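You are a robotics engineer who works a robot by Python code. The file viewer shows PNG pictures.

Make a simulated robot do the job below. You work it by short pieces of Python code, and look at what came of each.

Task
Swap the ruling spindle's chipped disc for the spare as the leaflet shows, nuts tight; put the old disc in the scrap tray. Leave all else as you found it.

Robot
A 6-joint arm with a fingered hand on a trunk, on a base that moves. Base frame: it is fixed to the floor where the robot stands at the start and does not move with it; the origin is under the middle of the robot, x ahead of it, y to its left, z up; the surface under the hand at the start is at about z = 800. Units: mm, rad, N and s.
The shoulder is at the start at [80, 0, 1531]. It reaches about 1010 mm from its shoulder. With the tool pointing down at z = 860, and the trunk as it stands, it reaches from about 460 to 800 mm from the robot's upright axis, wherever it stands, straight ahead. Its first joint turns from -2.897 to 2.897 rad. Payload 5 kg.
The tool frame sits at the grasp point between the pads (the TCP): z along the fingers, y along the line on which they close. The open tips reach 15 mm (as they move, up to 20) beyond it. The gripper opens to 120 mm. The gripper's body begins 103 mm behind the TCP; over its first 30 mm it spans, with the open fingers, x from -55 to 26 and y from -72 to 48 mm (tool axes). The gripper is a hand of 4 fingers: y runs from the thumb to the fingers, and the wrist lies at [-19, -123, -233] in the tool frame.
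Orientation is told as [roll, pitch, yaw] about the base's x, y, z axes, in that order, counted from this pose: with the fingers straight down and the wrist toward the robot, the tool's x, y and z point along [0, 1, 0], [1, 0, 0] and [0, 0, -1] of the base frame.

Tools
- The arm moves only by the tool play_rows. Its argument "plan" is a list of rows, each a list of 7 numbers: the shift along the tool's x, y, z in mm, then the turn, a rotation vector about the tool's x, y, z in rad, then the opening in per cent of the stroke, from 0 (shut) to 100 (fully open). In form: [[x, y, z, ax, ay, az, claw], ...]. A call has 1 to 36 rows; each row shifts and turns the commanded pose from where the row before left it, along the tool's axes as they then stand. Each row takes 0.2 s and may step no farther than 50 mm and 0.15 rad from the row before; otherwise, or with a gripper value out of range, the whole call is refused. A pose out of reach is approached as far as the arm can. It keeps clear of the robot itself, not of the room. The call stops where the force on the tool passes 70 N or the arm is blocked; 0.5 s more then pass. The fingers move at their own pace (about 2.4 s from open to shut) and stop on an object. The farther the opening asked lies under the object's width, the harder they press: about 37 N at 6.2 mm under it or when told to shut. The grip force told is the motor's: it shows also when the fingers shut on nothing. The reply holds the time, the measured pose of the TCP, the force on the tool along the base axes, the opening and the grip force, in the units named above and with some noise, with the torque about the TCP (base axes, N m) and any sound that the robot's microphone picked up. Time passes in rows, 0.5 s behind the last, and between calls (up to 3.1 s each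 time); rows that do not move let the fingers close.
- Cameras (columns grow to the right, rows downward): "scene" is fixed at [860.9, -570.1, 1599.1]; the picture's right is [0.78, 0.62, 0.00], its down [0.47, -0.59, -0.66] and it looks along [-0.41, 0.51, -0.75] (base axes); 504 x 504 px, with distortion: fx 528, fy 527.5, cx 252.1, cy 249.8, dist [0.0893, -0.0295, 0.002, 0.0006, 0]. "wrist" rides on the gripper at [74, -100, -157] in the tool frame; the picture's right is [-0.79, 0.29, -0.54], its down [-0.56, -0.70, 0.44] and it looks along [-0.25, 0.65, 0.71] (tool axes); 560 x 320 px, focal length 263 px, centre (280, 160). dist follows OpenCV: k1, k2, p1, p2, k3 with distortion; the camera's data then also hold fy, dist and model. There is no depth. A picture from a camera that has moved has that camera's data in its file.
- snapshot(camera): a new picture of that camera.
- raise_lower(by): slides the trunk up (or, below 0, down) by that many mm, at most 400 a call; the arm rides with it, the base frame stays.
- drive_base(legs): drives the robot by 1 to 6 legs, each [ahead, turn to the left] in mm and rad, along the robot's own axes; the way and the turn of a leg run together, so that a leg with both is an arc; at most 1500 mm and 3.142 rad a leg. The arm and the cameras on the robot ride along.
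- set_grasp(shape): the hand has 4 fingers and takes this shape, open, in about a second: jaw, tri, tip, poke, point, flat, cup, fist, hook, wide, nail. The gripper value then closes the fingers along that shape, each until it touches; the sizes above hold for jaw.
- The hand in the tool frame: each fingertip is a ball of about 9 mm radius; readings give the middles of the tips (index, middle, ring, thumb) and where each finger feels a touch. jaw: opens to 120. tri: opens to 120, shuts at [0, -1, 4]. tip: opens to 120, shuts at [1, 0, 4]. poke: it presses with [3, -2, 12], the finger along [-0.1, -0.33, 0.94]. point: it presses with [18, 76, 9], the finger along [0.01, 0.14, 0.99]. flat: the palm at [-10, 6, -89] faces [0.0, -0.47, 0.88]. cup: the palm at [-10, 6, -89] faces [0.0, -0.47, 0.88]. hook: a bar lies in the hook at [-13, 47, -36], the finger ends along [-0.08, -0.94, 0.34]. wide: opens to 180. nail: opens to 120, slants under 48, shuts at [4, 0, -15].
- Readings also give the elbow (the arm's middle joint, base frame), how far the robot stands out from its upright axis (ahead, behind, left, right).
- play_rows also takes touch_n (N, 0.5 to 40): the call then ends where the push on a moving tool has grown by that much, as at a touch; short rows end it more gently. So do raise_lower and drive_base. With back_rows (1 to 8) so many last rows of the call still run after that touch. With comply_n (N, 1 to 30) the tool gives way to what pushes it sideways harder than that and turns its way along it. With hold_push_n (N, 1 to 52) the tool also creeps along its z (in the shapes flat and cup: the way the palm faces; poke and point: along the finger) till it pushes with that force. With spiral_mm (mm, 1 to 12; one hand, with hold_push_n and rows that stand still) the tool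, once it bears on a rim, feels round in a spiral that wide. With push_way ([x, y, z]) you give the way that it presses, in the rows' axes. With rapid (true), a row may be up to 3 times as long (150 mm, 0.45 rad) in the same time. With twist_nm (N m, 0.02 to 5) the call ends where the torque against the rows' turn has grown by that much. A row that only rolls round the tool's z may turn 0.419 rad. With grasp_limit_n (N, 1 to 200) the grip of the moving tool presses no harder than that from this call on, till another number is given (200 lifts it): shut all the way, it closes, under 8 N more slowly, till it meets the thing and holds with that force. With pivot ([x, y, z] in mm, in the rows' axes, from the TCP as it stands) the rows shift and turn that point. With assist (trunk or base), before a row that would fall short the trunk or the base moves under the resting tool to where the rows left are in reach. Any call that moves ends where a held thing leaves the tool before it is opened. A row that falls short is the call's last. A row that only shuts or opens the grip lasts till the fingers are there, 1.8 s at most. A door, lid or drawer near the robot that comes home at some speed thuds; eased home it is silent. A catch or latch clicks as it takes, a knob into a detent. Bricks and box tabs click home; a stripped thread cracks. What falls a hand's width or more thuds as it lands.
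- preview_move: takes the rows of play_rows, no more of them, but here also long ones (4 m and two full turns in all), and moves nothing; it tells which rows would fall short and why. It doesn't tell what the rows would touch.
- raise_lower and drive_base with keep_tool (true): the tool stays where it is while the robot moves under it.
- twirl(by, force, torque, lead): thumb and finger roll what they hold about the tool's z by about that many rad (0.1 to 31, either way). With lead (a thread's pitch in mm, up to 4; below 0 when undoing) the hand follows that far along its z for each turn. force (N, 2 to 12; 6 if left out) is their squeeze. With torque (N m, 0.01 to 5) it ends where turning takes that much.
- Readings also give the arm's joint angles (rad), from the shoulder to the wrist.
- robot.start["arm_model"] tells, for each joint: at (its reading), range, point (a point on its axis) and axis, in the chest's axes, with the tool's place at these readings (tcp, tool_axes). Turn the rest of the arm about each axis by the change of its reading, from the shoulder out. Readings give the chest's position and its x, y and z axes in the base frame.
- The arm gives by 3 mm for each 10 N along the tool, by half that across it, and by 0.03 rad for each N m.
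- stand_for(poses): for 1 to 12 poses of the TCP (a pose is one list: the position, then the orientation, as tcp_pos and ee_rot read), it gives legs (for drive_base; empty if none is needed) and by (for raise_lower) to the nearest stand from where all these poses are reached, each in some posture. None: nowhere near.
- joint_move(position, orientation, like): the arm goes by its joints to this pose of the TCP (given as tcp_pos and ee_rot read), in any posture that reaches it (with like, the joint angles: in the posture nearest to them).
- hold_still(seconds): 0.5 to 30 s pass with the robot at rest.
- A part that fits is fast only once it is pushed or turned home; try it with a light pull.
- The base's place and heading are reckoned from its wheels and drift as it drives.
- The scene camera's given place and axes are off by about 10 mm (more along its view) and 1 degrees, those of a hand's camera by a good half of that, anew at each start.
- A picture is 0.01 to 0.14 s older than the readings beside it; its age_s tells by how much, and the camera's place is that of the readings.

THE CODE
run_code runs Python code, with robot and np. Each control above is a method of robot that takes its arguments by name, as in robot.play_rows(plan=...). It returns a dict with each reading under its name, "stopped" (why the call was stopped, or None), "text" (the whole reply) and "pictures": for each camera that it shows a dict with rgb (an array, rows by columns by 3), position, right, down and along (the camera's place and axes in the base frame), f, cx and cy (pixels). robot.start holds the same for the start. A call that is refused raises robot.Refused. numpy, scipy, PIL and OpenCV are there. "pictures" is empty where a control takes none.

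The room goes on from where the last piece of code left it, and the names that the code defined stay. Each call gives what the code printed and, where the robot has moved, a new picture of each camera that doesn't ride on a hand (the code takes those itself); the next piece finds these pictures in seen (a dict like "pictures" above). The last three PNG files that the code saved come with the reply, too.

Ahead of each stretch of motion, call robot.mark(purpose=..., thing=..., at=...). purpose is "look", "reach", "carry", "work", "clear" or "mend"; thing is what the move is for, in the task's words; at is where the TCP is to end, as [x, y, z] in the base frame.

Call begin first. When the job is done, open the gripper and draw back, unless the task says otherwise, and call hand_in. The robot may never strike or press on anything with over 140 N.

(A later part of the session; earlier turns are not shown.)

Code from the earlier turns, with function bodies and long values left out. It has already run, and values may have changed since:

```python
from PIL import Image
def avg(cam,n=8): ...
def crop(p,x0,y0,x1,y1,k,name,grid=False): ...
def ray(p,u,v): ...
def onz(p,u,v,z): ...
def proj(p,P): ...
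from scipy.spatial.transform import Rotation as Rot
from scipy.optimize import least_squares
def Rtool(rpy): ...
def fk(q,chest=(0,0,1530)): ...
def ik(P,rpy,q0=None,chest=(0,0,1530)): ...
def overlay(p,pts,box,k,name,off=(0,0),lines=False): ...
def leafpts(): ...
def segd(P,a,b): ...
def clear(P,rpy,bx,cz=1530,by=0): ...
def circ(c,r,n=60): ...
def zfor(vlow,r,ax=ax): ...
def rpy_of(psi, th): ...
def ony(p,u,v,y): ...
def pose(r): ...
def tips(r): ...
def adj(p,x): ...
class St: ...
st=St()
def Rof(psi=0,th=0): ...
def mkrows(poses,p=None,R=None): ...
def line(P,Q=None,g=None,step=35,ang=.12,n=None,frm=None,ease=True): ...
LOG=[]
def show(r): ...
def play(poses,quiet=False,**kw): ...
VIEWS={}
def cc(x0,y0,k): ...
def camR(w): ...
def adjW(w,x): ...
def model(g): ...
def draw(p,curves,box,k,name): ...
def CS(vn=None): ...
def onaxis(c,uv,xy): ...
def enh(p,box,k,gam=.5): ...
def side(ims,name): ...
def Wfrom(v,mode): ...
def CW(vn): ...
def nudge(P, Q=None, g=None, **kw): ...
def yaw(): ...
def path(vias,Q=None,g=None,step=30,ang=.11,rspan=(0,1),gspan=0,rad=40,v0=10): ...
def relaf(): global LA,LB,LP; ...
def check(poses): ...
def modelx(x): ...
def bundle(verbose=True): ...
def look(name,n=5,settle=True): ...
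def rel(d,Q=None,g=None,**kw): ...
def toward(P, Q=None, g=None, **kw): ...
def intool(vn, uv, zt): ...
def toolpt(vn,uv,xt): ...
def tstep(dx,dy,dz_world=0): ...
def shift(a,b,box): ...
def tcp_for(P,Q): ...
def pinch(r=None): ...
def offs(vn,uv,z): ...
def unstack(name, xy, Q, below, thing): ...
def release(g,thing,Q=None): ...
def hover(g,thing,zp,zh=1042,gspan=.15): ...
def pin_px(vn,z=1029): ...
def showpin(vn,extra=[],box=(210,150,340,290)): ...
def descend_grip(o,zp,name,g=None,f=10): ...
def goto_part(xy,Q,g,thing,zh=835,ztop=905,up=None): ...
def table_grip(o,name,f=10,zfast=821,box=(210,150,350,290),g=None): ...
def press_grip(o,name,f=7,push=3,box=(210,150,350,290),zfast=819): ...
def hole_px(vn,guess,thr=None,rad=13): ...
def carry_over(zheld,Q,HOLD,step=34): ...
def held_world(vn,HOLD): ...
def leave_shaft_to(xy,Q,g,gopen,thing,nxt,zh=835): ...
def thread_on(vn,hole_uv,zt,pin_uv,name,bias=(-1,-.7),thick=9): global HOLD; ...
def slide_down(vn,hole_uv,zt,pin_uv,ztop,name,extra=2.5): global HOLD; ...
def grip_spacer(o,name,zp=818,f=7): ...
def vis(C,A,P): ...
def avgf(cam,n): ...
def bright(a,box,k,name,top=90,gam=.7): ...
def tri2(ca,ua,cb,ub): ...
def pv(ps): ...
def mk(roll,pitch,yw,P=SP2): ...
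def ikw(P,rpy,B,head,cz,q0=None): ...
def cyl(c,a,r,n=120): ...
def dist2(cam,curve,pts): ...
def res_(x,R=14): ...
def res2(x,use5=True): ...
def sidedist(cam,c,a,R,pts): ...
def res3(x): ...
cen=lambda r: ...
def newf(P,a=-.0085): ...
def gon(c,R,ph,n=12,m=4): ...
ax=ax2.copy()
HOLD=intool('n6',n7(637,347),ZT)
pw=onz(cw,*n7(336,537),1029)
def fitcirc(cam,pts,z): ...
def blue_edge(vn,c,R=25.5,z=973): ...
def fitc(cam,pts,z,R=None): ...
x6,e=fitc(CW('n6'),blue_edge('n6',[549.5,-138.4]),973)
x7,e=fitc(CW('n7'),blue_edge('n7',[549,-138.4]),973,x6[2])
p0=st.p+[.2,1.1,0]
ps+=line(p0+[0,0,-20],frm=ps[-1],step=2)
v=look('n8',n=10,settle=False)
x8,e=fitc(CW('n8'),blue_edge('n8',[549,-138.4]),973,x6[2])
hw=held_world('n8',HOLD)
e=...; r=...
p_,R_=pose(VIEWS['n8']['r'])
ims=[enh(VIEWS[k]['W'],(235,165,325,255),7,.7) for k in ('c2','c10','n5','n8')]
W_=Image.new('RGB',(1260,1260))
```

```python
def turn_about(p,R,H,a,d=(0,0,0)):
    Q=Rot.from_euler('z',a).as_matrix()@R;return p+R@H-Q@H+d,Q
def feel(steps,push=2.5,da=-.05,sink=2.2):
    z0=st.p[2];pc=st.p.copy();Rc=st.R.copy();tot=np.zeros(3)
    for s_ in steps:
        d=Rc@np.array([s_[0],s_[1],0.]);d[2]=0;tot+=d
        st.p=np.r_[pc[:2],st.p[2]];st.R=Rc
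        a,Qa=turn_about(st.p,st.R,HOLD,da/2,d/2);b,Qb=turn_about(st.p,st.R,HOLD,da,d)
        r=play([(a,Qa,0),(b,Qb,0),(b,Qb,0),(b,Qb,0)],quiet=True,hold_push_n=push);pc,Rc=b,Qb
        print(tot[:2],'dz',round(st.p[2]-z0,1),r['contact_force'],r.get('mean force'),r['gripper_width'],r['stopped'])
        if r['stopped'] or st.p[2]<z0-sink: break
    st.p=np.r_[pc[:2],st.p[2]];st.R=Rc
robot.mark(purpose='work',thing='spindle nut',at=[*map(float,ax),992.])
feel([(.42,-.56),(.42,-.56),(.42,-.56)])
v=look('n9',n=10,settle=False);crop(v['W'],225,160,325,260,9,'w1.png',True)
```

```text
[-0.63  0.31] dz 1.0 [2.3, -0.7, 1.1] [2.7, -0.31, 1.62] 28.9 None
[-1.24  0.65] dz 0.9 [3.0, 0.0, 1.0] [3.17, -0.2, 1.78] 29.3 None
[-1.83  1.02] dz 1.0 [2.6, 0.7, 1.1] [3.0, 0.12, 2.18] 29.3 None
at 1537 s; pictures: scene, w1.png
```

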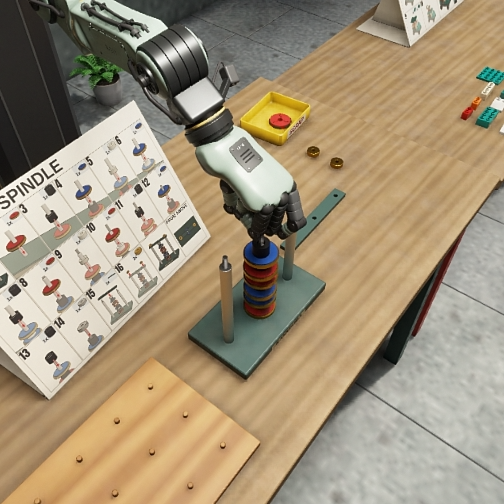

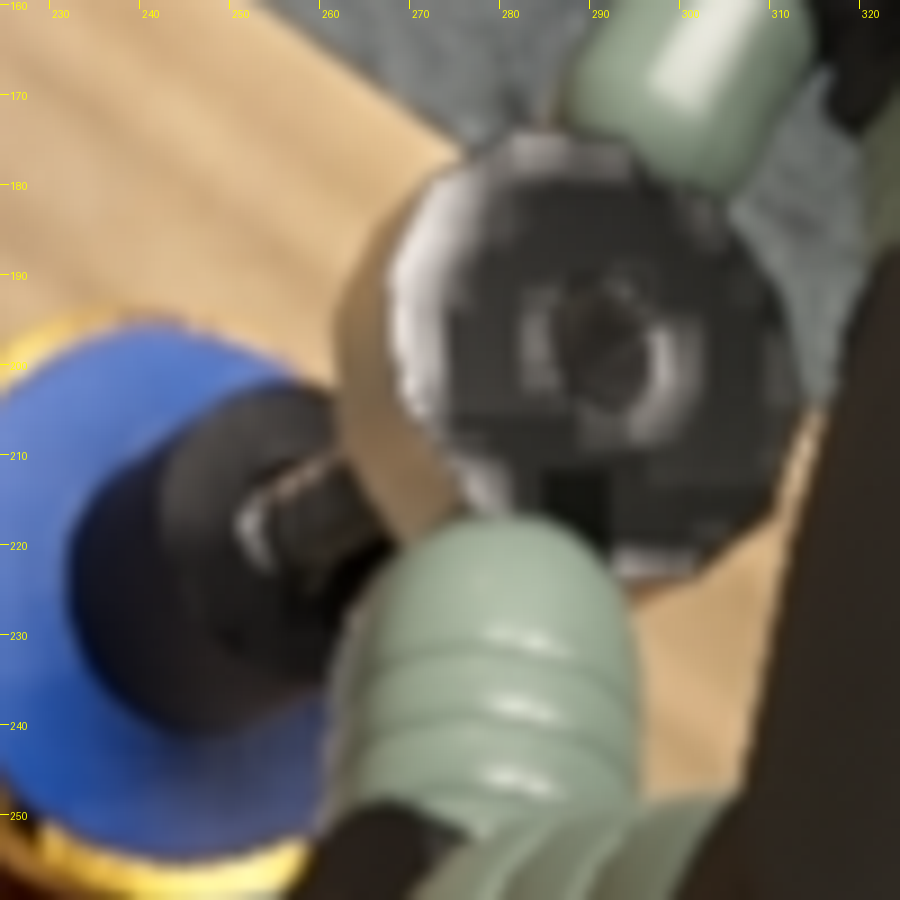

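```python
def seek(n=6,push=2.5,first=None,sink=4,gain=.35,da=0,maxs=.9):
    z0=st.p[2];pc=st.p.copy();Rc=st.R.copy();tot=np.zeros(3);d=np.r_[first,0] if first is not None else np.zeros(3)
    for i in range(n):
        tot+=d;st.p=np.r_[pc[:2],st.p[2]];st.R=Rc
        a,Qa=turn_about(st.p,st.R,HOLD,da/2,d/2);b,Qb=turn_about(st.p,st.R,HOLD,da,d)
        r=play([(a,Qa,0),(b,Qb,0),(b,Qb,0),(b,Qb,0),(b,Qb,0)],quiet=True,hold_push_n=push);pc,Rc=b,Qb
        F=(2*np.array(r.get('mean force',r['contact_force']))+np.array(r['contact_force']))/3
        print(tot[:2],'dz',round(st.p[2]-z0,1),F,r['gripper_width'],r['stopped'])
        if r['stopped'] or st.p[2]<z0-sink: break
        d=np.r_[F[:2]*gain,0];nd=np.linalg.norm(d);d*=min(1,maxs/max(nd,1e-6))
        if np.linalg.norm(F[:2])<.6: break
    st.p=np.r_[pc[:2],st.p[2]];st.R=Rc
seek(4,first=[2.0,-.7])
v=look('n10',n=10,settle=False);crop(v['W'],225,160,325,260,9,'w1.png',True);print(pose(st.r)[0]+pose(st.r)[1]@HOLD)
```

```text
[ 2.  -0.7] dz -0.9 [1.15 0.12 2.  ] 29.3 None
[ 2.4  -0.66] dz -5.7 [ 0.63 -0.02 -1.04] 29.0 None
[ 548.37 -138.39 1036.18]
at 1539 s; pictures: scene, w1.png
```

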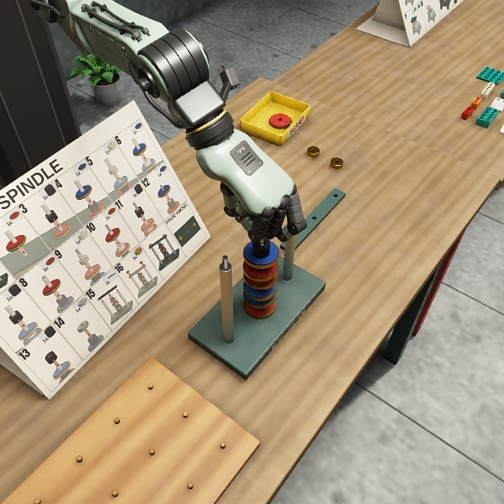

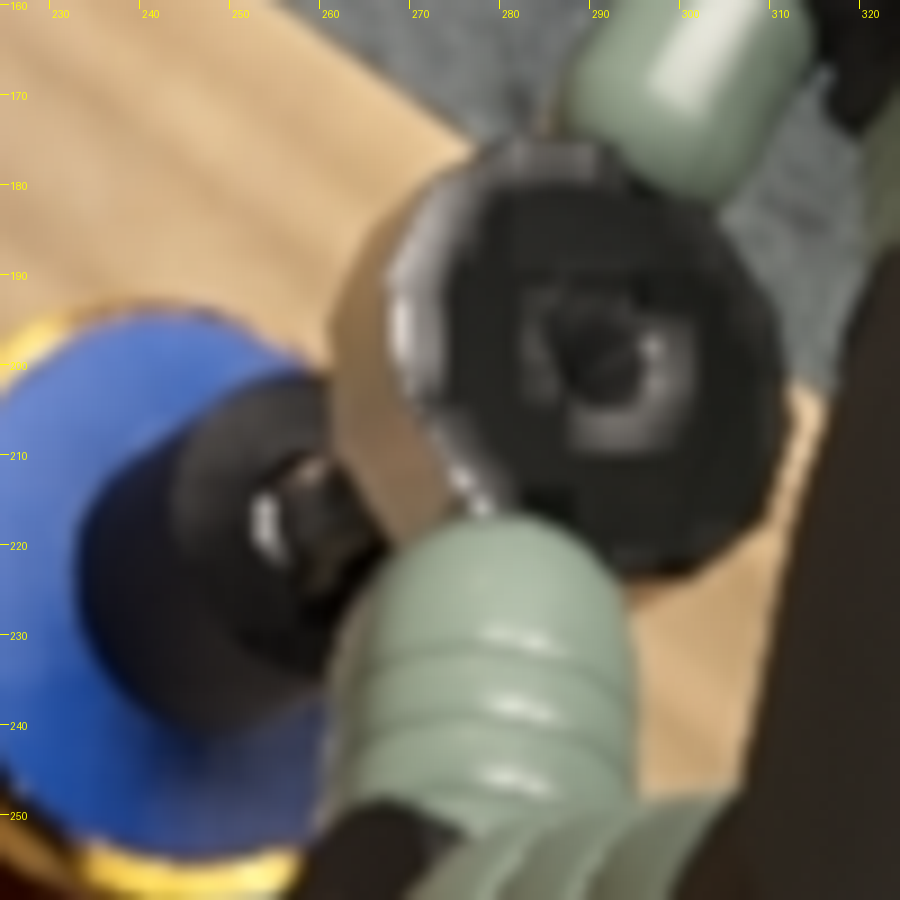

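```python
p0=st.p+[.3,0,0]
ps=line(p0+[0,0,-16],step=2.5);ps+=line(p0+[0,0,-31],frm=ps[-1],step=1.5)
r=play(ps,touch_n=3);print('nut top',(pose(r)[0]+pose(r)[1]@HOLD))
v=look('n11',n=10,settle=False);crop(v['W'],235,155,335,255,9,'w1.png',True);crop(v['S'],225,190,305,290,8,'s1.png',True)
```

```text
stop: stopped in row 15: the force on the tool changed by as much as was asked; the commanded pose now lies on the row's line, as far along as the tool got | tcp [550.7, -143.1, 993.7] [-0.005, 0.004, 0.032] F [1.7, -2.4, -0.7] T [0.02, 0.02, 0.01] w 29.1 gf 6.2 tips [4.4, 23.1, -13.9] [3.0, -25.6, -16.1] chest [-223.2, 3.0, 1552.6]
   > touch: [[2.9, 16.6, -14.2], -, -, [3.7, -17.9, -16.1]]
   > joints allow a turn about the tool's z of: [1.571, -0.698]
   > stopped in row 15: the force on the tool changed by as much as was asked; the commanded pose now lies on the row's line, as far along as the tool got
   meas-cmd [0. 0. 0.] [0. 0. 0.]
nut top [ 549.57 -139.19 1012.38]
at 1543 s; pictures: scene, w1.png, s1.png
```

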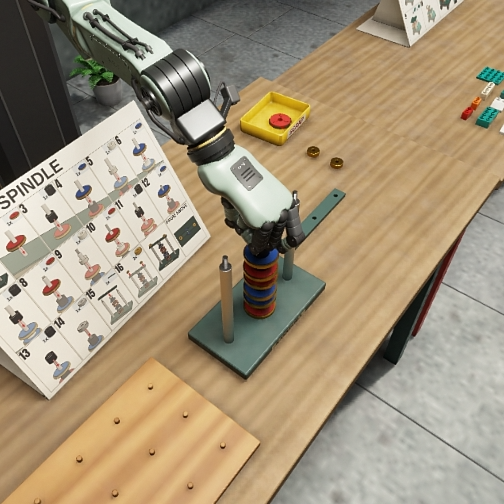

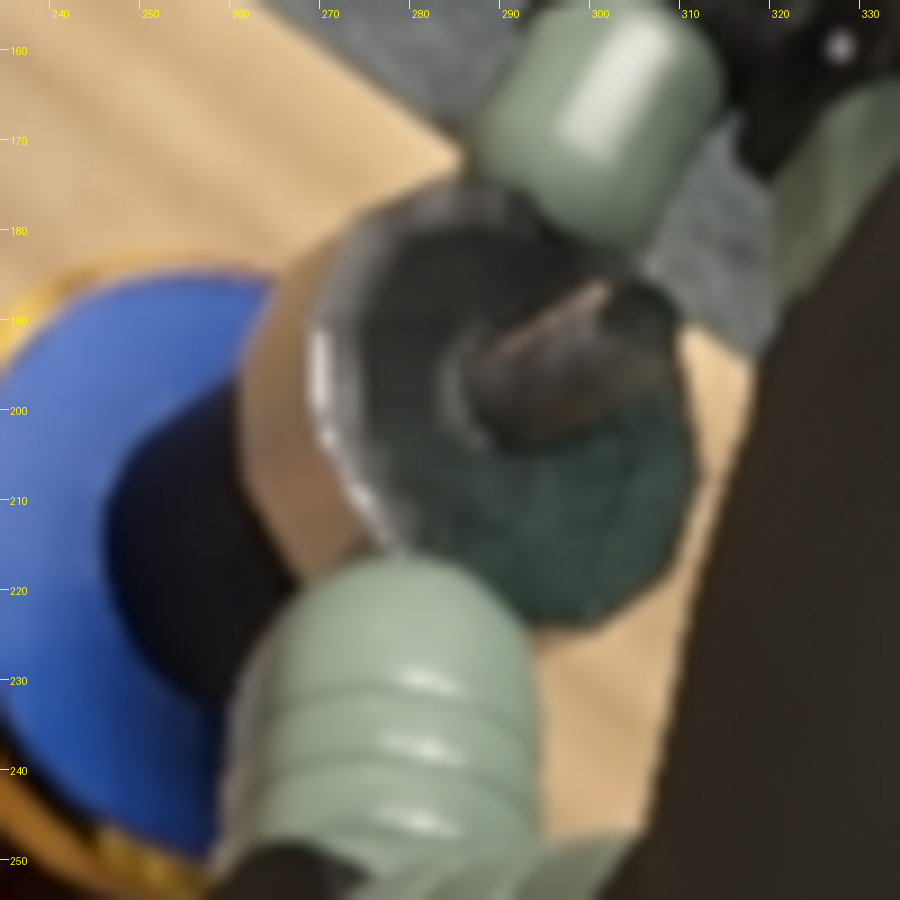

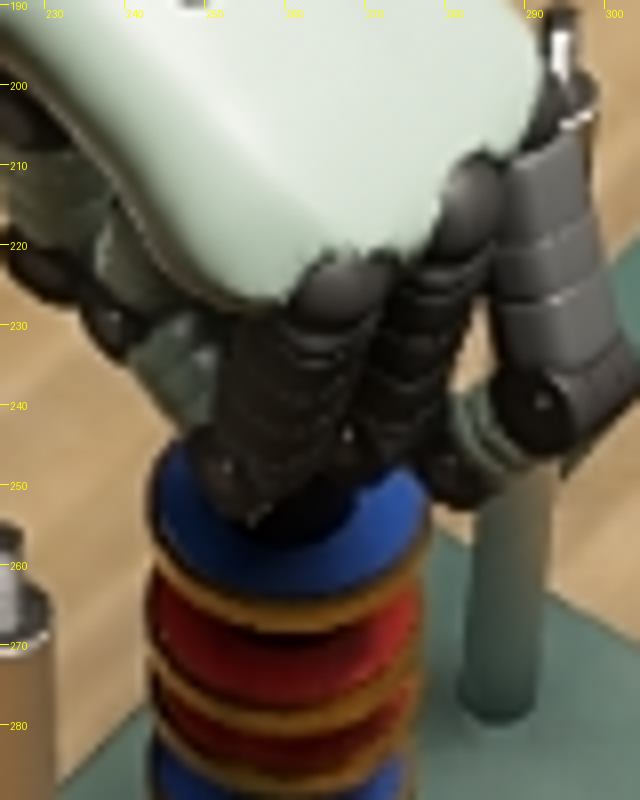

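```python
z0=st.p[2];p,R=st.p+[.5,-.7,0],st.R.copy();pA=p.copy()
ps=[(p,R,0)]*3+[(*turn_about(p,R,HOLD,-a),0) for a in np.linspace(.06,.48,8)];ps+=[ps[-1]]*2
r=play(ps,hold_push_n=3);print('dz',st.p[2]-z0)
st.p=np.r_[ps[-1][0][:2],st.p[2]];st.R=ps[-1][1]
print('nut top',(pose(r)[0]+pose(r)[1]@HOLD))
v=look('n12',n=10,settle=False);crop(v['W'],235,155,335,255,9,'w1.png',True);crop(v['S'],215,190,305,290,8,'s1.png',True)
```

```text
stop: None | tcp [547.6, -141.2, 992.9] [0.002, 0.0, -0.447] F [1.6, 1.4, 2.6] T [-0.02, -0.01, 0.03] w 29.5 gf 6.1 tips [4.4, 23.1, -13.9] [3.0, -25.6, -16.1] chest [-226.5, 4.6, 1551.8]
   > mean force: [1.48, 1.13, 3.02]
   > touch: [[2.6, 16.2, -14.3], -, -, [3.1, -17.6, -16.1]]
   > joints allow a turn about the tool's z of: [1.047, -1.222]
   meas-cmd [0. 0. 0.] [0. 0. 0.]
dz -0.8000000000000682
nut top [ 548.28 -137.3  1011.61]
at 1546 s; pictures: scene, w1.png, s1.png
```

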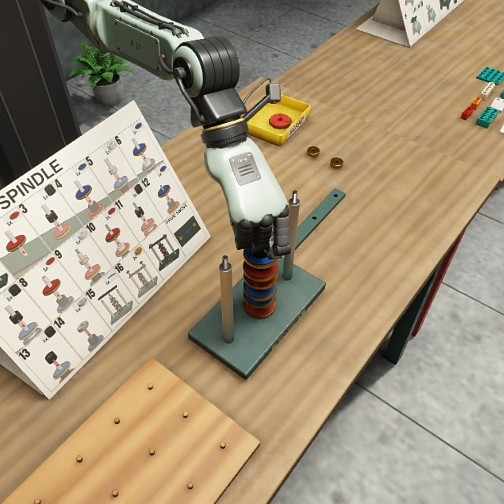

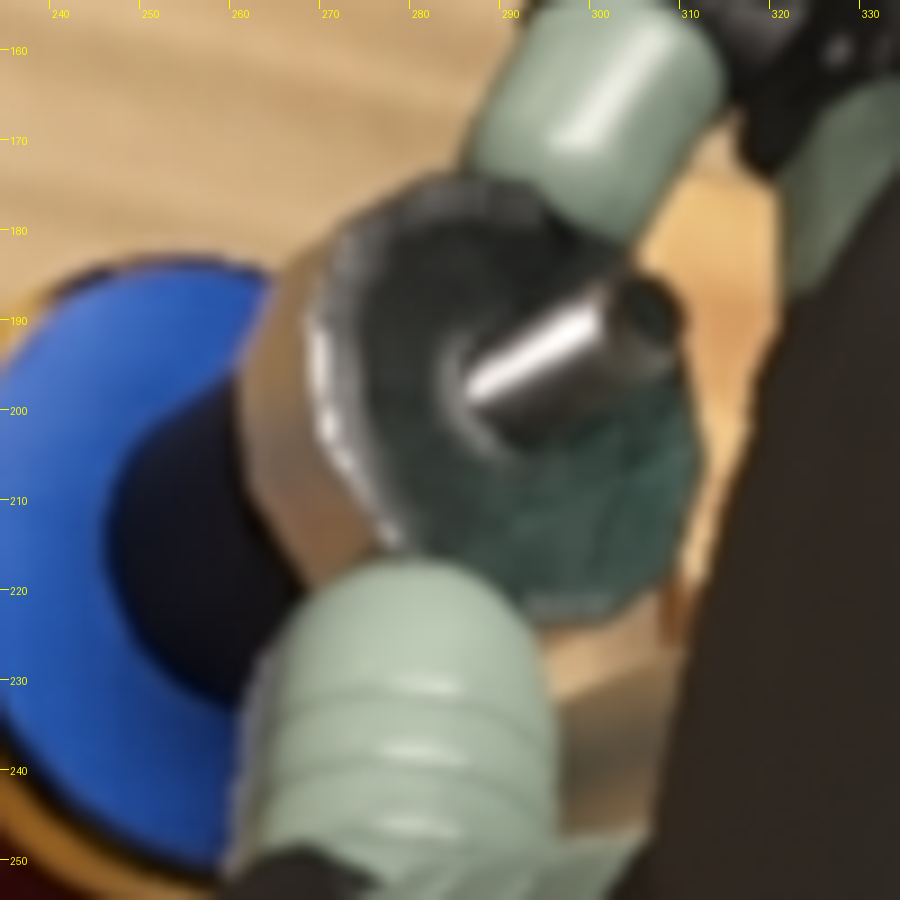

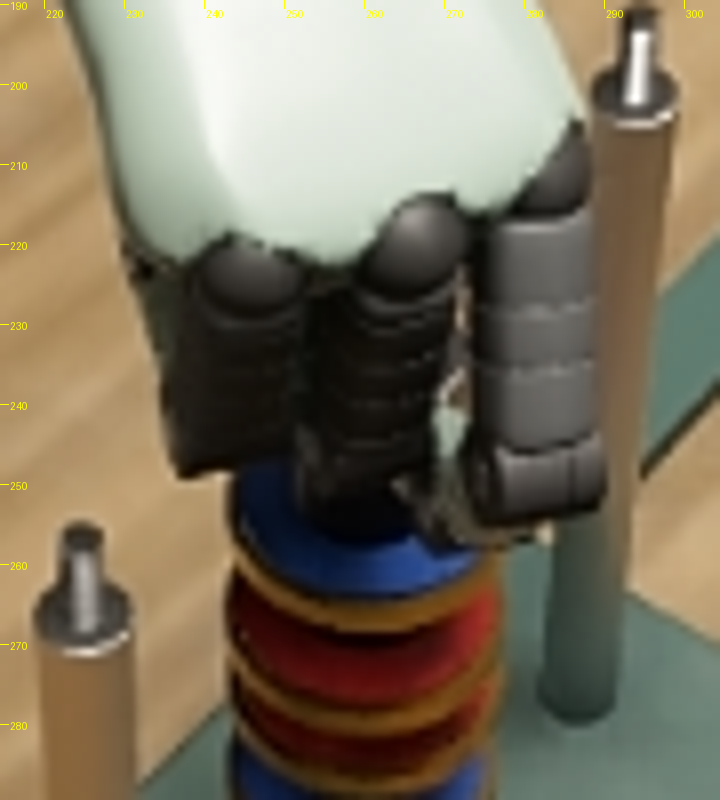

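```python
cw=CW('n12');xx,e=fitc(cw,blue_edge('n12',[549,-138.4]),973,x6[2]);p_,R_=pose(VIEWS['n12']['r']);at=R_.T@(np.r_[xx[:2],p_[2]]-p_);print(at,e)
play([(st.p+[0,0,.5],st.R,33),(st.p+[0,0,.5],st.R,33)],quiet=True)
d=st.R@np.array([3.2,0,0]);play(line(st.p+d+[0,0,18],step=6),quiet=True)
r=robot.set_grasp(shape='tip');st.r=r;st.g=100
Y0=.077
for y0_,y1_ in ((.6,-.97),(.077,-1.494)):
    ps=line(st.p,Rof(y0_,0),35,ang=.14);ps+=line(st.p,Rof(y1_,0),35,ang=.14,frm=ps[-1]);check(ps)
    print([np.round(clear(st.p,[0,0,y],-224,1552.6)[2],2).tolist() for y in (y0_,y1_)])
v=look('n13',n=10,settle=False);crop(v['W'],225,160,325,260,9,'w1.png',True);crop(v['S'],215,190,305,290,8,'s1.png',True);show(r)
```

```text
[ 3.51 -1.22  0.01] 0.17998012123834073
20 rows; leaflet clearance 137 ik 0.0 every row is in reach
[[0.36, 0.75, -0.0, 0.83, 0.55, -1.22, -1.06], [0.08, 0.62, 0.0, 1.06, -0.51, -1.28, 0.94]]
16 rows; leaflet clearance 137 ik 0.0 every row is in reach
[[0.29, 0.58, 0.0, 1.13, 0.24, -1.11, -0.4], [0.03, 0.85, -0.0, 0.64, -0.65, -1.44, 1.54]]
stop: None | tcp [550.9, -139.0, 1009.0] [0.002, 0.002, -0.446] F [0.2, 0.2, -0.3] T [0.0, -0.01, -0.03] w 107.4 gf 0.1 tips [-0.1, 67.0, 3.0] [0.6, -67.8, 3.3] chest [-226.1, 4.4, 1551.8]
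at 1550 s; pictures: scene, w1.png, s1.png
```

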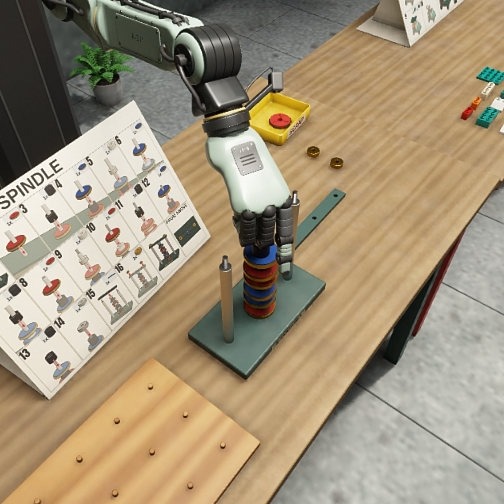

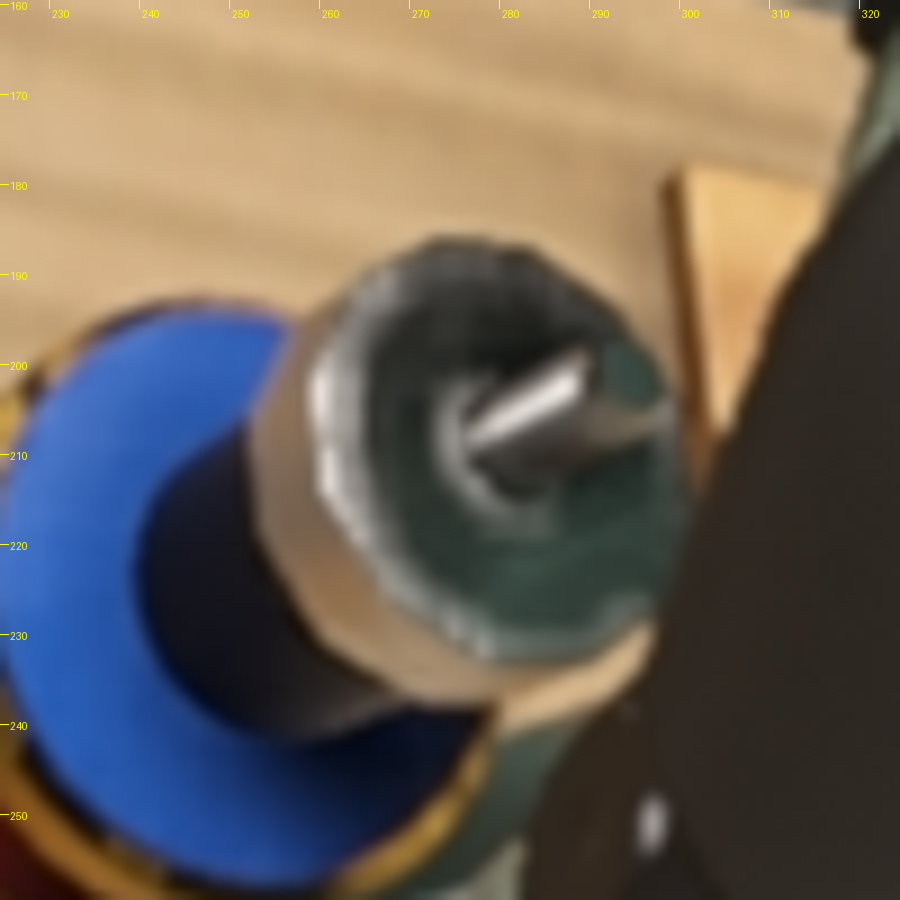

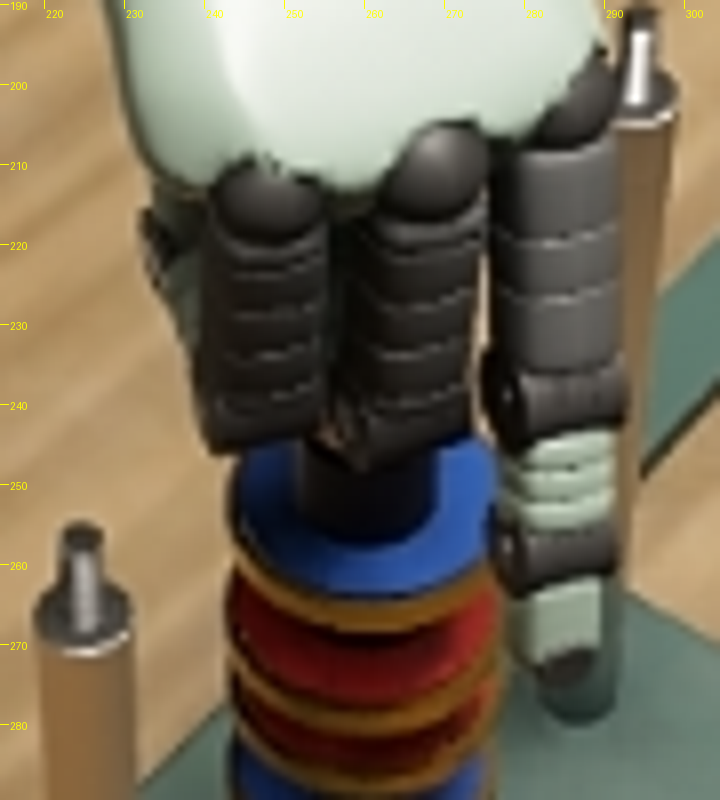

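```python
def axis_tool(vn):
    xx,e=fitc(CW(vn),blue_edge(vn,ax),973,x6[2]);p_,R_=pose(VIEWS[vn]['r']);return R_.T@(np.r_[xx[:2],p_[2]]-p_),e
m9=cc(225,160,9);cw=CW('n13');pt=onz(cw,*m9(632,375),1029);print(pt,axis_tool('n13'),intool('n13',m9(632,375),-20),intool('n13',m9(510,455),-3))
robot.mark(purpose='work',thing='spindle nut',at=[*map(float,ax),1007.])
play(line(st.p+[0,0,.8],Rof(.6,0),36,ang=.14),quiet=True)
v=look('n14',n=6,settle=False);print(axis_tool('n14'),st.r['tcp_pos']);crop(v['W'],225,160,325,260,9,'w1.png',True)
```

```text
[ 550.01 -137.42 1029.  ] (array([ 1.51, -2.59,  0.01]), np.float64(0.19061692542408792)) [  1.08  -1.53 -20.  ] [ 0.59 -2.08 -3.  ]
(array([ 1.76, -0.72,  0.  ]), np.float64(0.05904877038301848)) [549.2, -140.0, 1010.2]
at 1552 s; pictures: scene, w1.png
```

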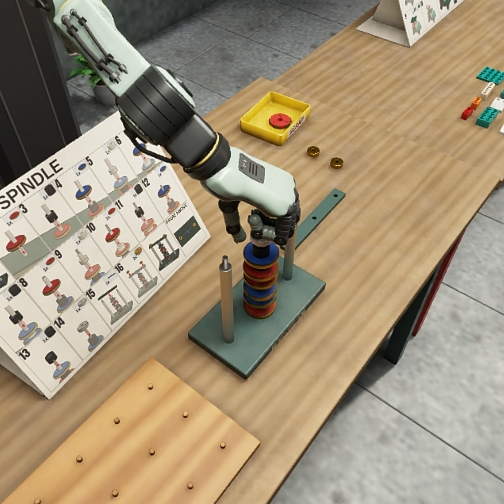

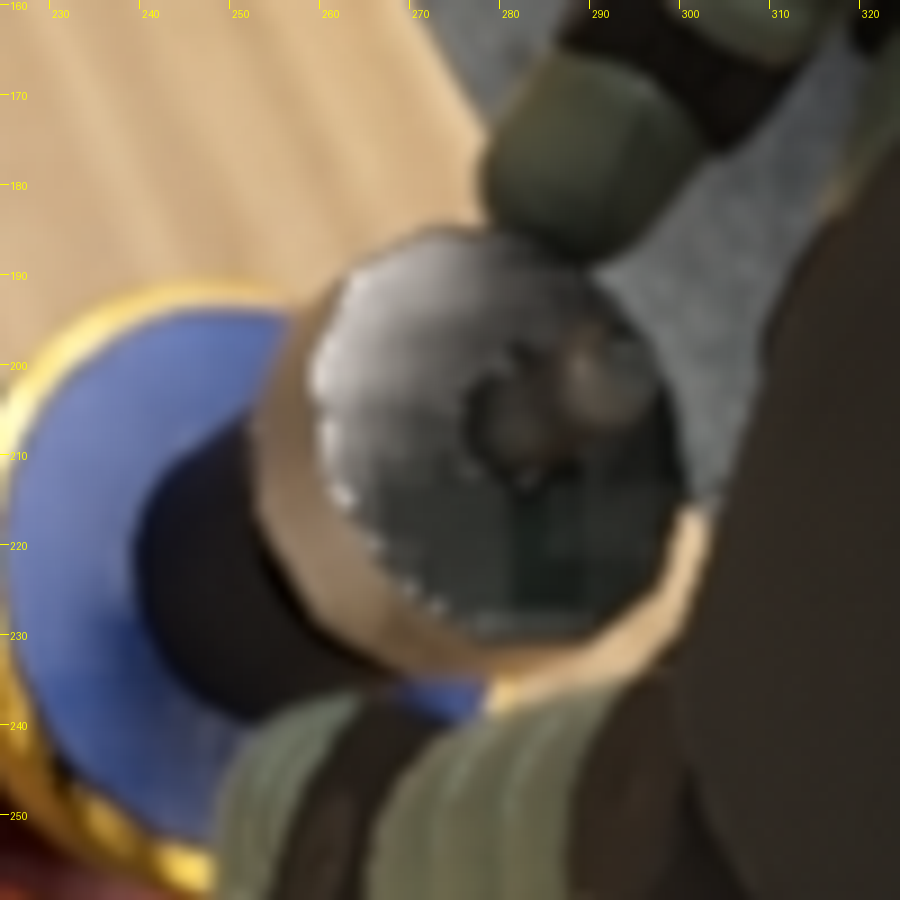

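```python
def rawplay(rows,quiet=True,**kw):
    r=robot.play_rows(plan=[[float(x) for x in row] for row in rows],**kw);st.r=r;LOG.append(r)
    if r['stopped']: st.p,st.R=pose(r)
    else:
        for row in rows: st.p=st.p+st.R@np.array(row[:3],float);st.R=st.R@Rot.from_rotvec(row[3:6]).as_matrix()
    st.g=rows[-1][6]
    if not quiet: show(r)
    return r
def fwd(A=np.pi/2,dz=.25,n=6):
    return [[0,0,0,0,0,0,0],[0,0,dz,0,0,.13,0]]+[[0,0,0,0,0,(A-.13)/n,0]]*n+[[0,0,0,0,0,0,0]]
def back(g,A=np.pi/2,dz=0,dxy=(0,0),n=4):
    return [[0,0,0,0,0,0,g],[dxy[0],dxy[1],dz,0,0,-.13,g]]+[[0,0,0,0,0,-(A-.13)/n,g]]*n
play(rel([-.5,.9,.5],n=1),quiet=True)
r=rawplay(fwd(dz=.9),quiet=False,grasp_limit_n=10)
v=look('n15',n=6,settle=False);print(axis_tool('n15'));crop(v['W'],225,160,325,260,9,'w1.png',True);crop(v['S'],215,190,305,290,8,'s1.png',True)
```

```text
stop: None | tcp [550.4, -138.1, 1010.0] [0.004, 0.0, -0.97] F [0.9, -0.6, 0.4] T [0.02, -0.01, 0.04] w 31.5 gf 7.2 tips [0.8, 23.7, 4.7] [0.2, -25.2, 2.6] chest [-225.1, 3.7, 1553.1]
   > touch: [[1.9, 17.1, 4.6], -, -, [-0.8, -17.8, 3.4]]
   > joints allow a turn about the tool's z of: [0.524, -1.745]
(array([ 1.76, -1.76,  0.01]), np.float64(0.0826826077591285))
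at 1555 s; pictures: scene, w1.png, s1.png
```

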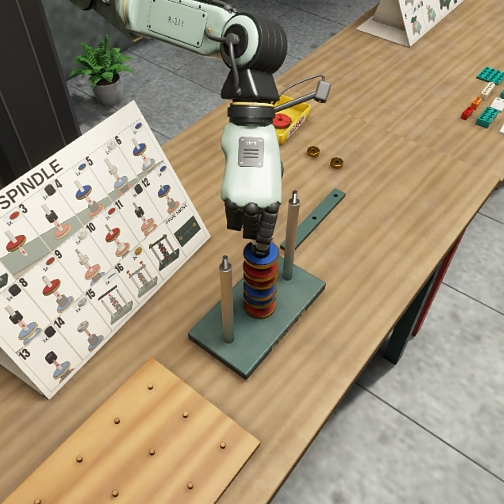

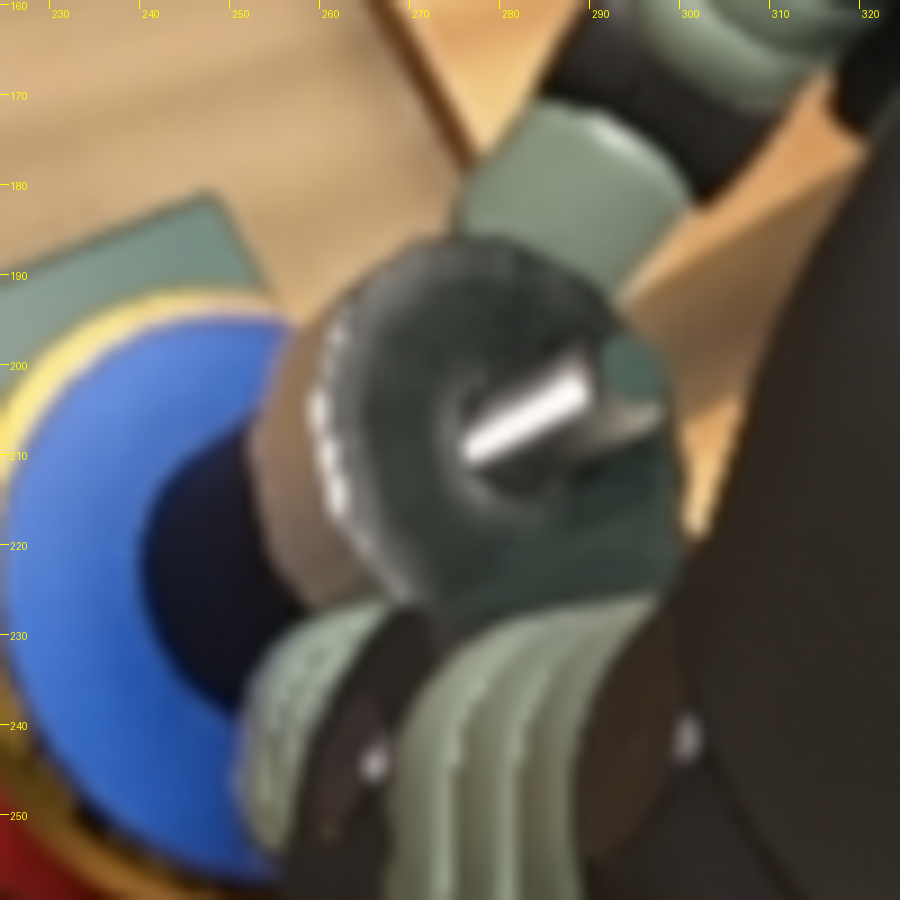

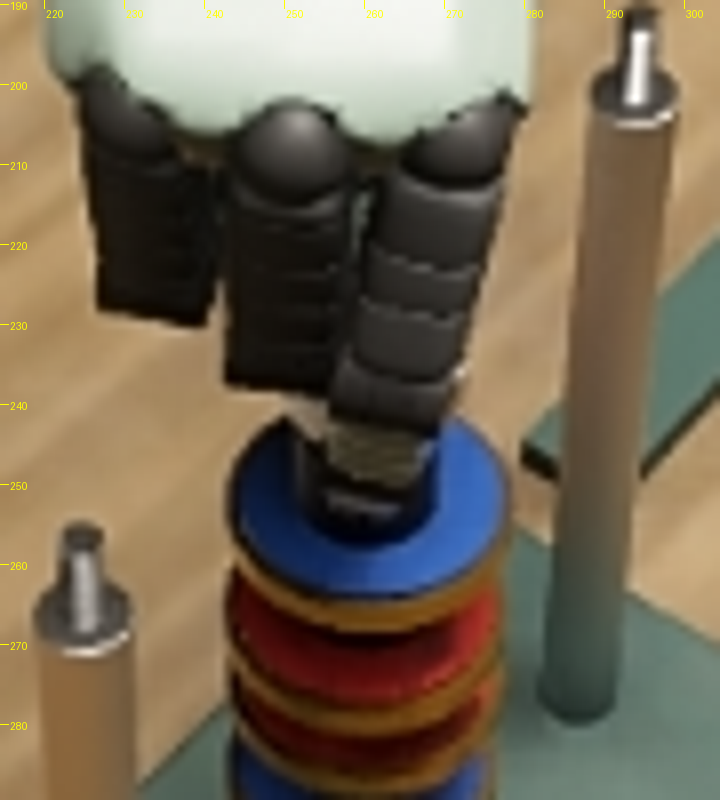

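```python
def strokes(k,g=36,press=.7,lead=.22,twist=.2,A=np.pi/2):
    rows=[]
    for i in range(k): rows+=back(g,A,dz=-(press-lead))+fwd(A,dz=press)
    r=rawplay(rows,twist_nm=twist);print(r['t'],r['stopped'],r['tcp_pos'],r['ee_rot'],r['contact_force'],r['torque'],r['gripper_width'],r['gripper_force'],r.get('heard',''));return r
for i in range(2):
    r=strokes(2)
    if r['stopped']: break
v=look('n16',n=8,settle=False);print(axis_tool('n16'));crop(v['W'],225,160,325,260,9,'w1.png',True)
```

```text
1565.6 None [548.9, -137.7, 1009.3] [0.007, -0.008, -0.971] [2.0, -0.8, -0.5] [-0.03, -0.04, 0.0] 32.2 10.2 
1577.1 None [549.1, -137.8, 1009.6] [0.001, -0.003, -0.971] [2.5, 0.9, 0.6] [-0.01, -0.07, 0.06] 29.2 9.8 
(array([ 1.45, -2.08, -0.  ]), np.float64(0.0763626978441252))
at 1577 s; pictures: scene, w1.png
```

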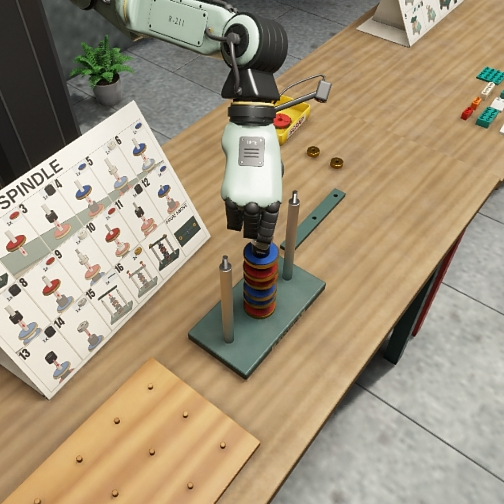

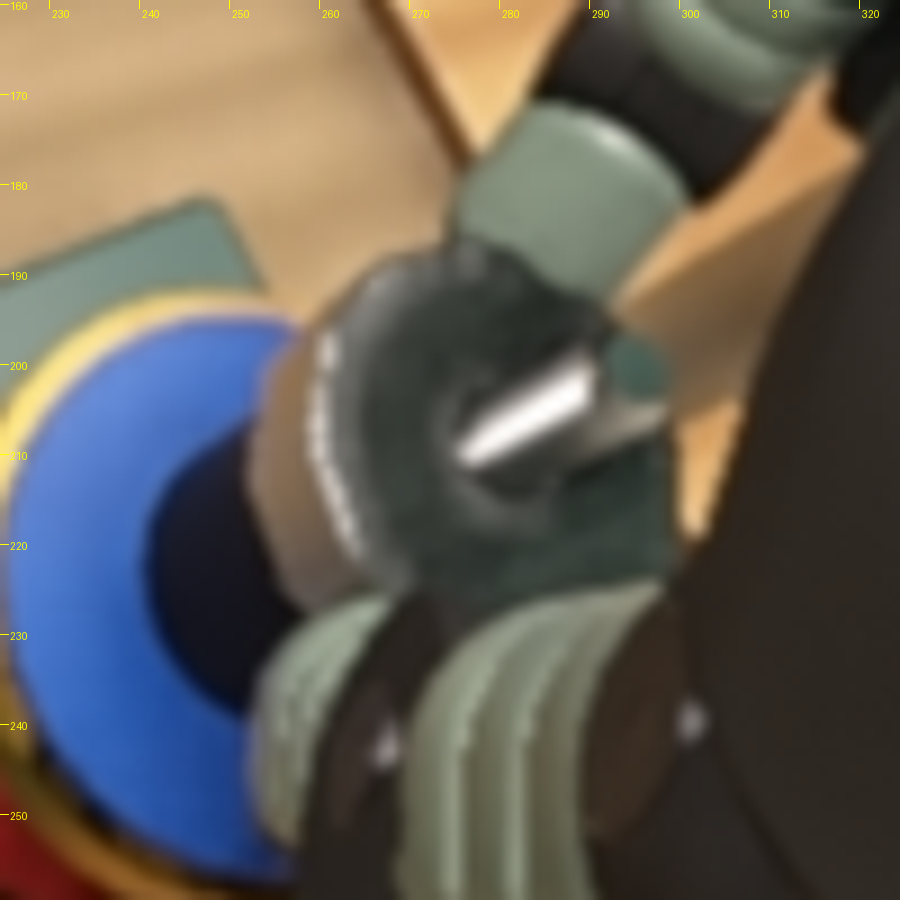

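```python
def strokes(k,g=36,lead=.22,twist=.15,A=np.pi/2,dw=(0,0)):
    rows=[];dt=st.R.T@np.array([dw[0],dw[1],0.])
    for i in range(k): rows+=back(g,A,dxy=dt[:2] if i==0 else (0,0))+fwd(A,dz=lead)
    r=rawplay(rows,twist_nm=twist);print(r['t'],r['stopped'],r['tcp_pos'],r['ee_rot'],r['contact_force'],r['torque'],r['gripper_width'],r['gripper_force'],r.get('heard',''));return r
for i in range(5):
    F=np.array(st.r['contact_force'][:2]);r=strokes(2,dw=np.clip(.12*F,-.4,.4))
    if r['stopped'] or np.hypot(*r['contact_force'][:2])>7: break
v=look('n17',n=8,settle=False);print(axis_tool('n17'));crop(v['W'],225,160,325,260,9,'w1.png',True)
```

```text
1588.3 None [549.2, -137.9, 1007.6] [0.005, -0.001, -0.973] [1.4, -1.3, -0.6] [-0.02, 0.0, 0.05] 29.6 9.7 
1599.4 None [549.2, -138.2, 1008.1] [0.003, -0.003, -0.968] [0.4, -0.8, 0.3] [-0.08, 0.02, 0.03] 29.4 9.6 
1610.8 None [548.6, -138.7, 1008.6] [0.006, -0.002, -0.974] [-2.0, 0.1, 0.4] [0.01, 0.02, 0.08] 34.2 9.8 
1622.2 None [549.4, -139.0, 1007.1] [0.006, 0.0, -0.972] [0.5, 1.3, 0.2] [-0.03, 0.0, 0.01] 31.3 10.0 
1633.4 None [549.1, -139.2, 1006.8] [0.004, 0.003, -0.968] [0.5, 0.5, 0.1] [0.02, 0.0, 0.04] 31.6 10.0 
(array([ 2.14, -2.27,  0.02]), np.float64(0.1483564923173155))
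at 1633 s; pictures: scene, w1.png
```

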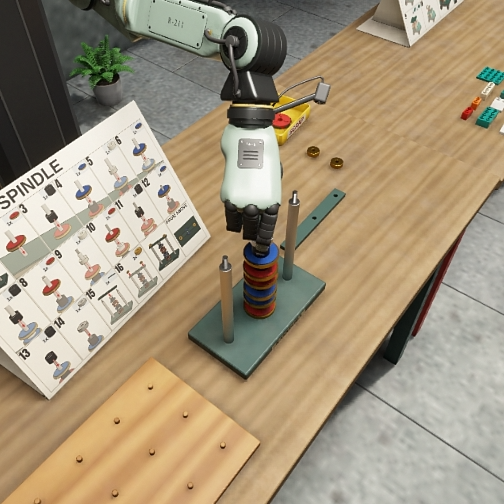

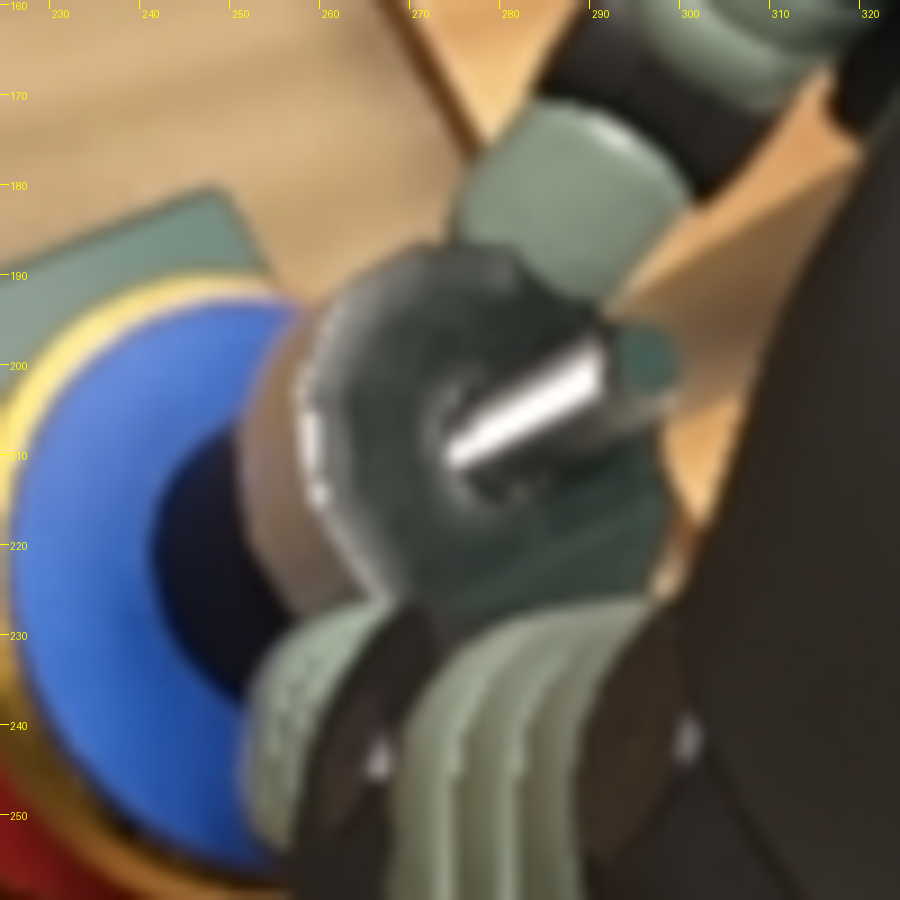

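```python
for i in range(4):
    F=np.array(st.r['contact_force'][:2]);r=strokes(2,lead=.3,dw=np.clip(.12*F,-.4,.4))
    if r['stopped'] or np.hypot(*r['contact_force'][:2])>7 or r['torque'][2]>.13: break
print(r['text'])
v=look('n18',n=8,settle=False);print(axis_tool('n18'));crop(v['W'],225,160,325,260,9,'w1.png',True);crop(VIEWS['c2']['W'],225,160,325,260,9,'w2.png',True)
```

```text
1644.8 None [550.3, -139.3, 1008.2] [0.006, 0.002, -0.975] [2.8, -0.7, -1.0] [-0.05, -0.03, 0.11] 29.0 10.0 
1656.0 None [545.4, -143.8, 1006.8] [0.001, -0.003, -0.976] [-8.3, -4.9, 0.7] [-0.03, 0.0, 0.13] 28.5 10.5 
t: 1656.0
tcp_pos: [545.4, -143.8, 1006.8]
ee_rot: [0.001, -0.003, -0.976]
contact_force: [-8.3, -4.9, 0.7]
torque: [-0.03, 0.0, 0.13]
gripper_width: 28.5
gripper_force: 10.5
shape: tip
fingertips: [[1.4, 20.7, 4.6], [-11.5, -2.7, -69.9], [-33.4, -5.5, -78.0], [-2.8, -25.3, 2.8]]
touch: [[3.0, 15.1, 5.2], -, -, [0.1, -17.9, 2.9]]
joint angles: [0.033, 0.616, 0.0, 1.058, -0.513, -1.271, 0.944]
elbow: [123.9, -21.5, 1242.4]
joints allow a turn about the tool's z of: [0.524, -1.745]
trunk travel left (down, up): [-832.0, 8.0]
robot x, y, heading: [-226.5, 4.0, -0.054]
stands out: [827.0, 296.0, 338.0, 338.0]
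chest position: [-226.3, 2.8, 1552.2]
chest axes: [[0.9987, -0.0515, 0.0013], [0.0515, 0.9987, 0.0012], [-0.0013, -0.0012, 1.0]]
(array([ 6.71, -3.54, -0.  ]), np.float64(0.07489934015890576))
at 1656 s; pictures: scene, w1.png, w2.png
```

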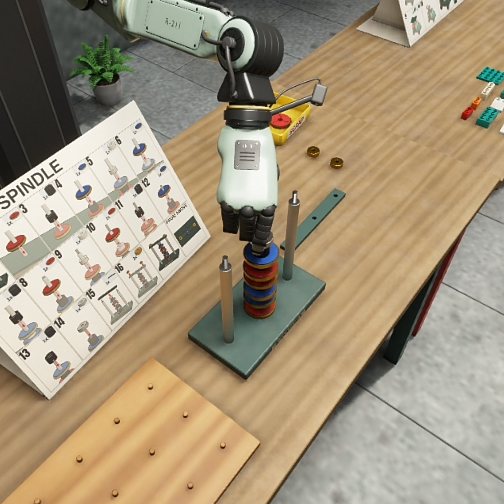

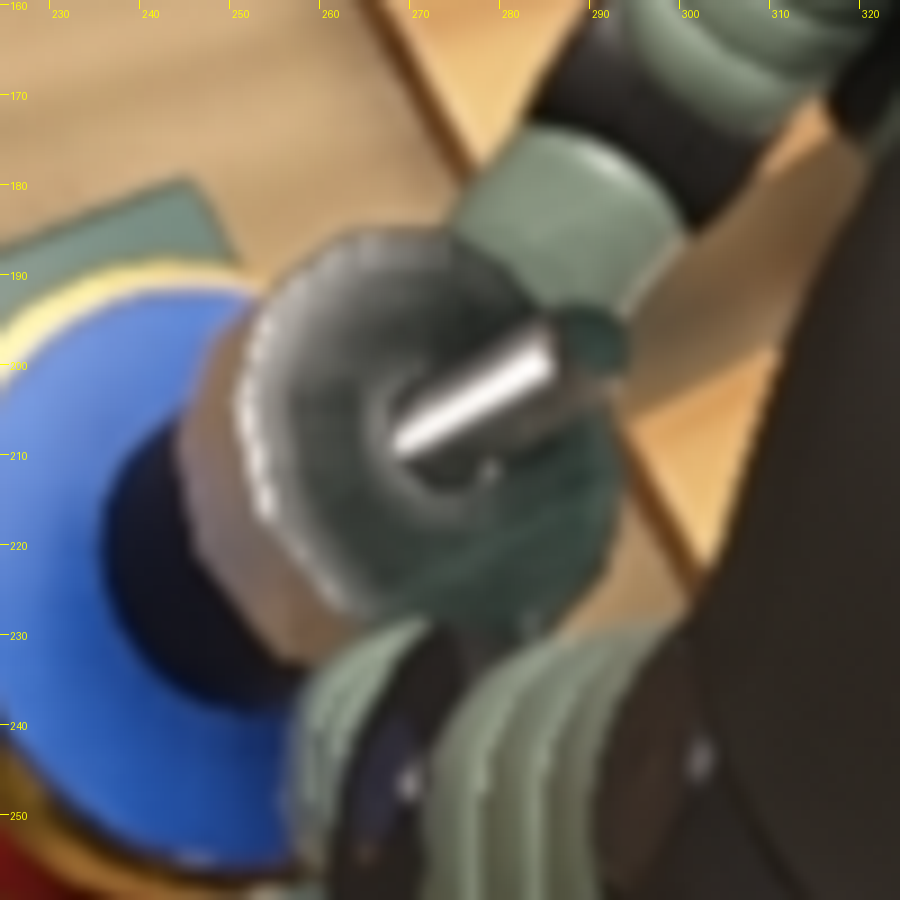

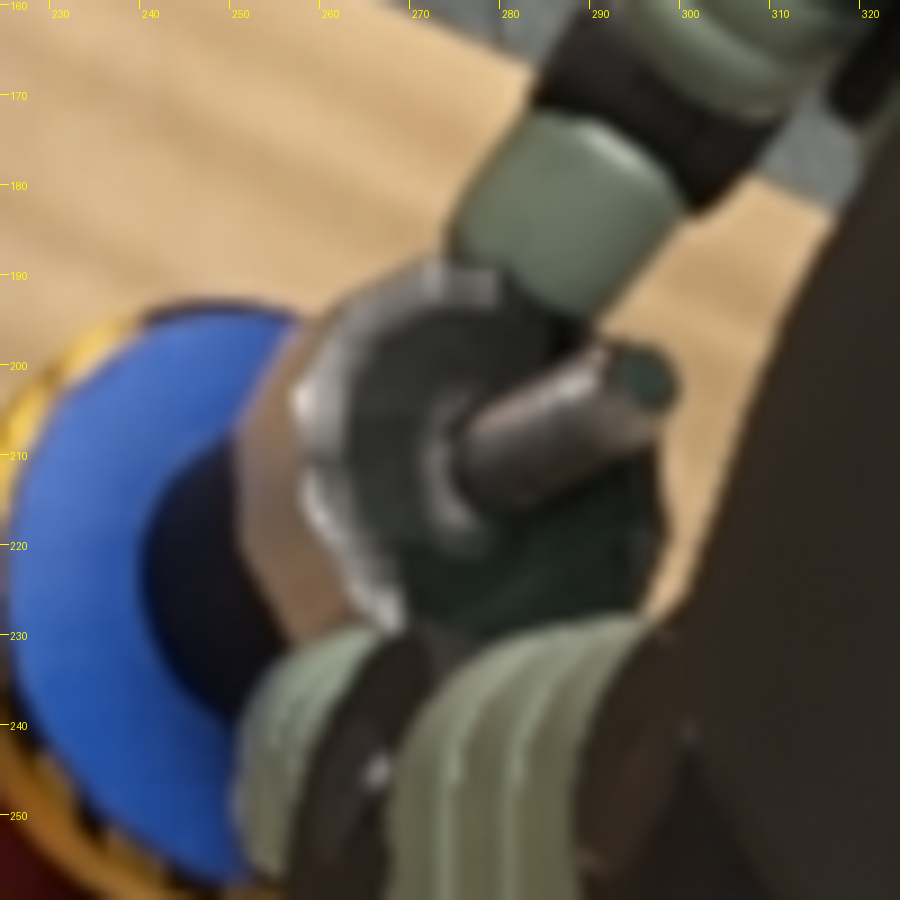

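```python
r=rawplay([[0,0,0,0,0,0,40],[0,0,0,0,0,0,40]],quiet=False);print(st.p)
v=look('n19',n=8,settle=False);print(axis_tool('n19'));crop(v['W'],225,160,325,260,9,'w1.png',True)
```

```text
stop: None | tcp [545.0, -145.1, 1005.4] [0.002, -0.001, -0.976] F [0.1, -0.4, -0.3] T [0.01, -0.02, 0.01] w 49.8 gf 0.1 tips [-0.8, 32.9, 4.4] [0.8, -35.4, 3.8] chest [-225.2, 3.6, 1552.5]
   > mean force: [-1.86, -0.28, 0.53]
   > joints allow a turn about the tool's z of: [0.524, -1.745]
[ 550.89 -140.09 1007.5 ]
(array([ 8.03, -4.77,  0.01]), np.float64(0.0805109524821166))
at 1659 s; pictures: scene, w1.png
```

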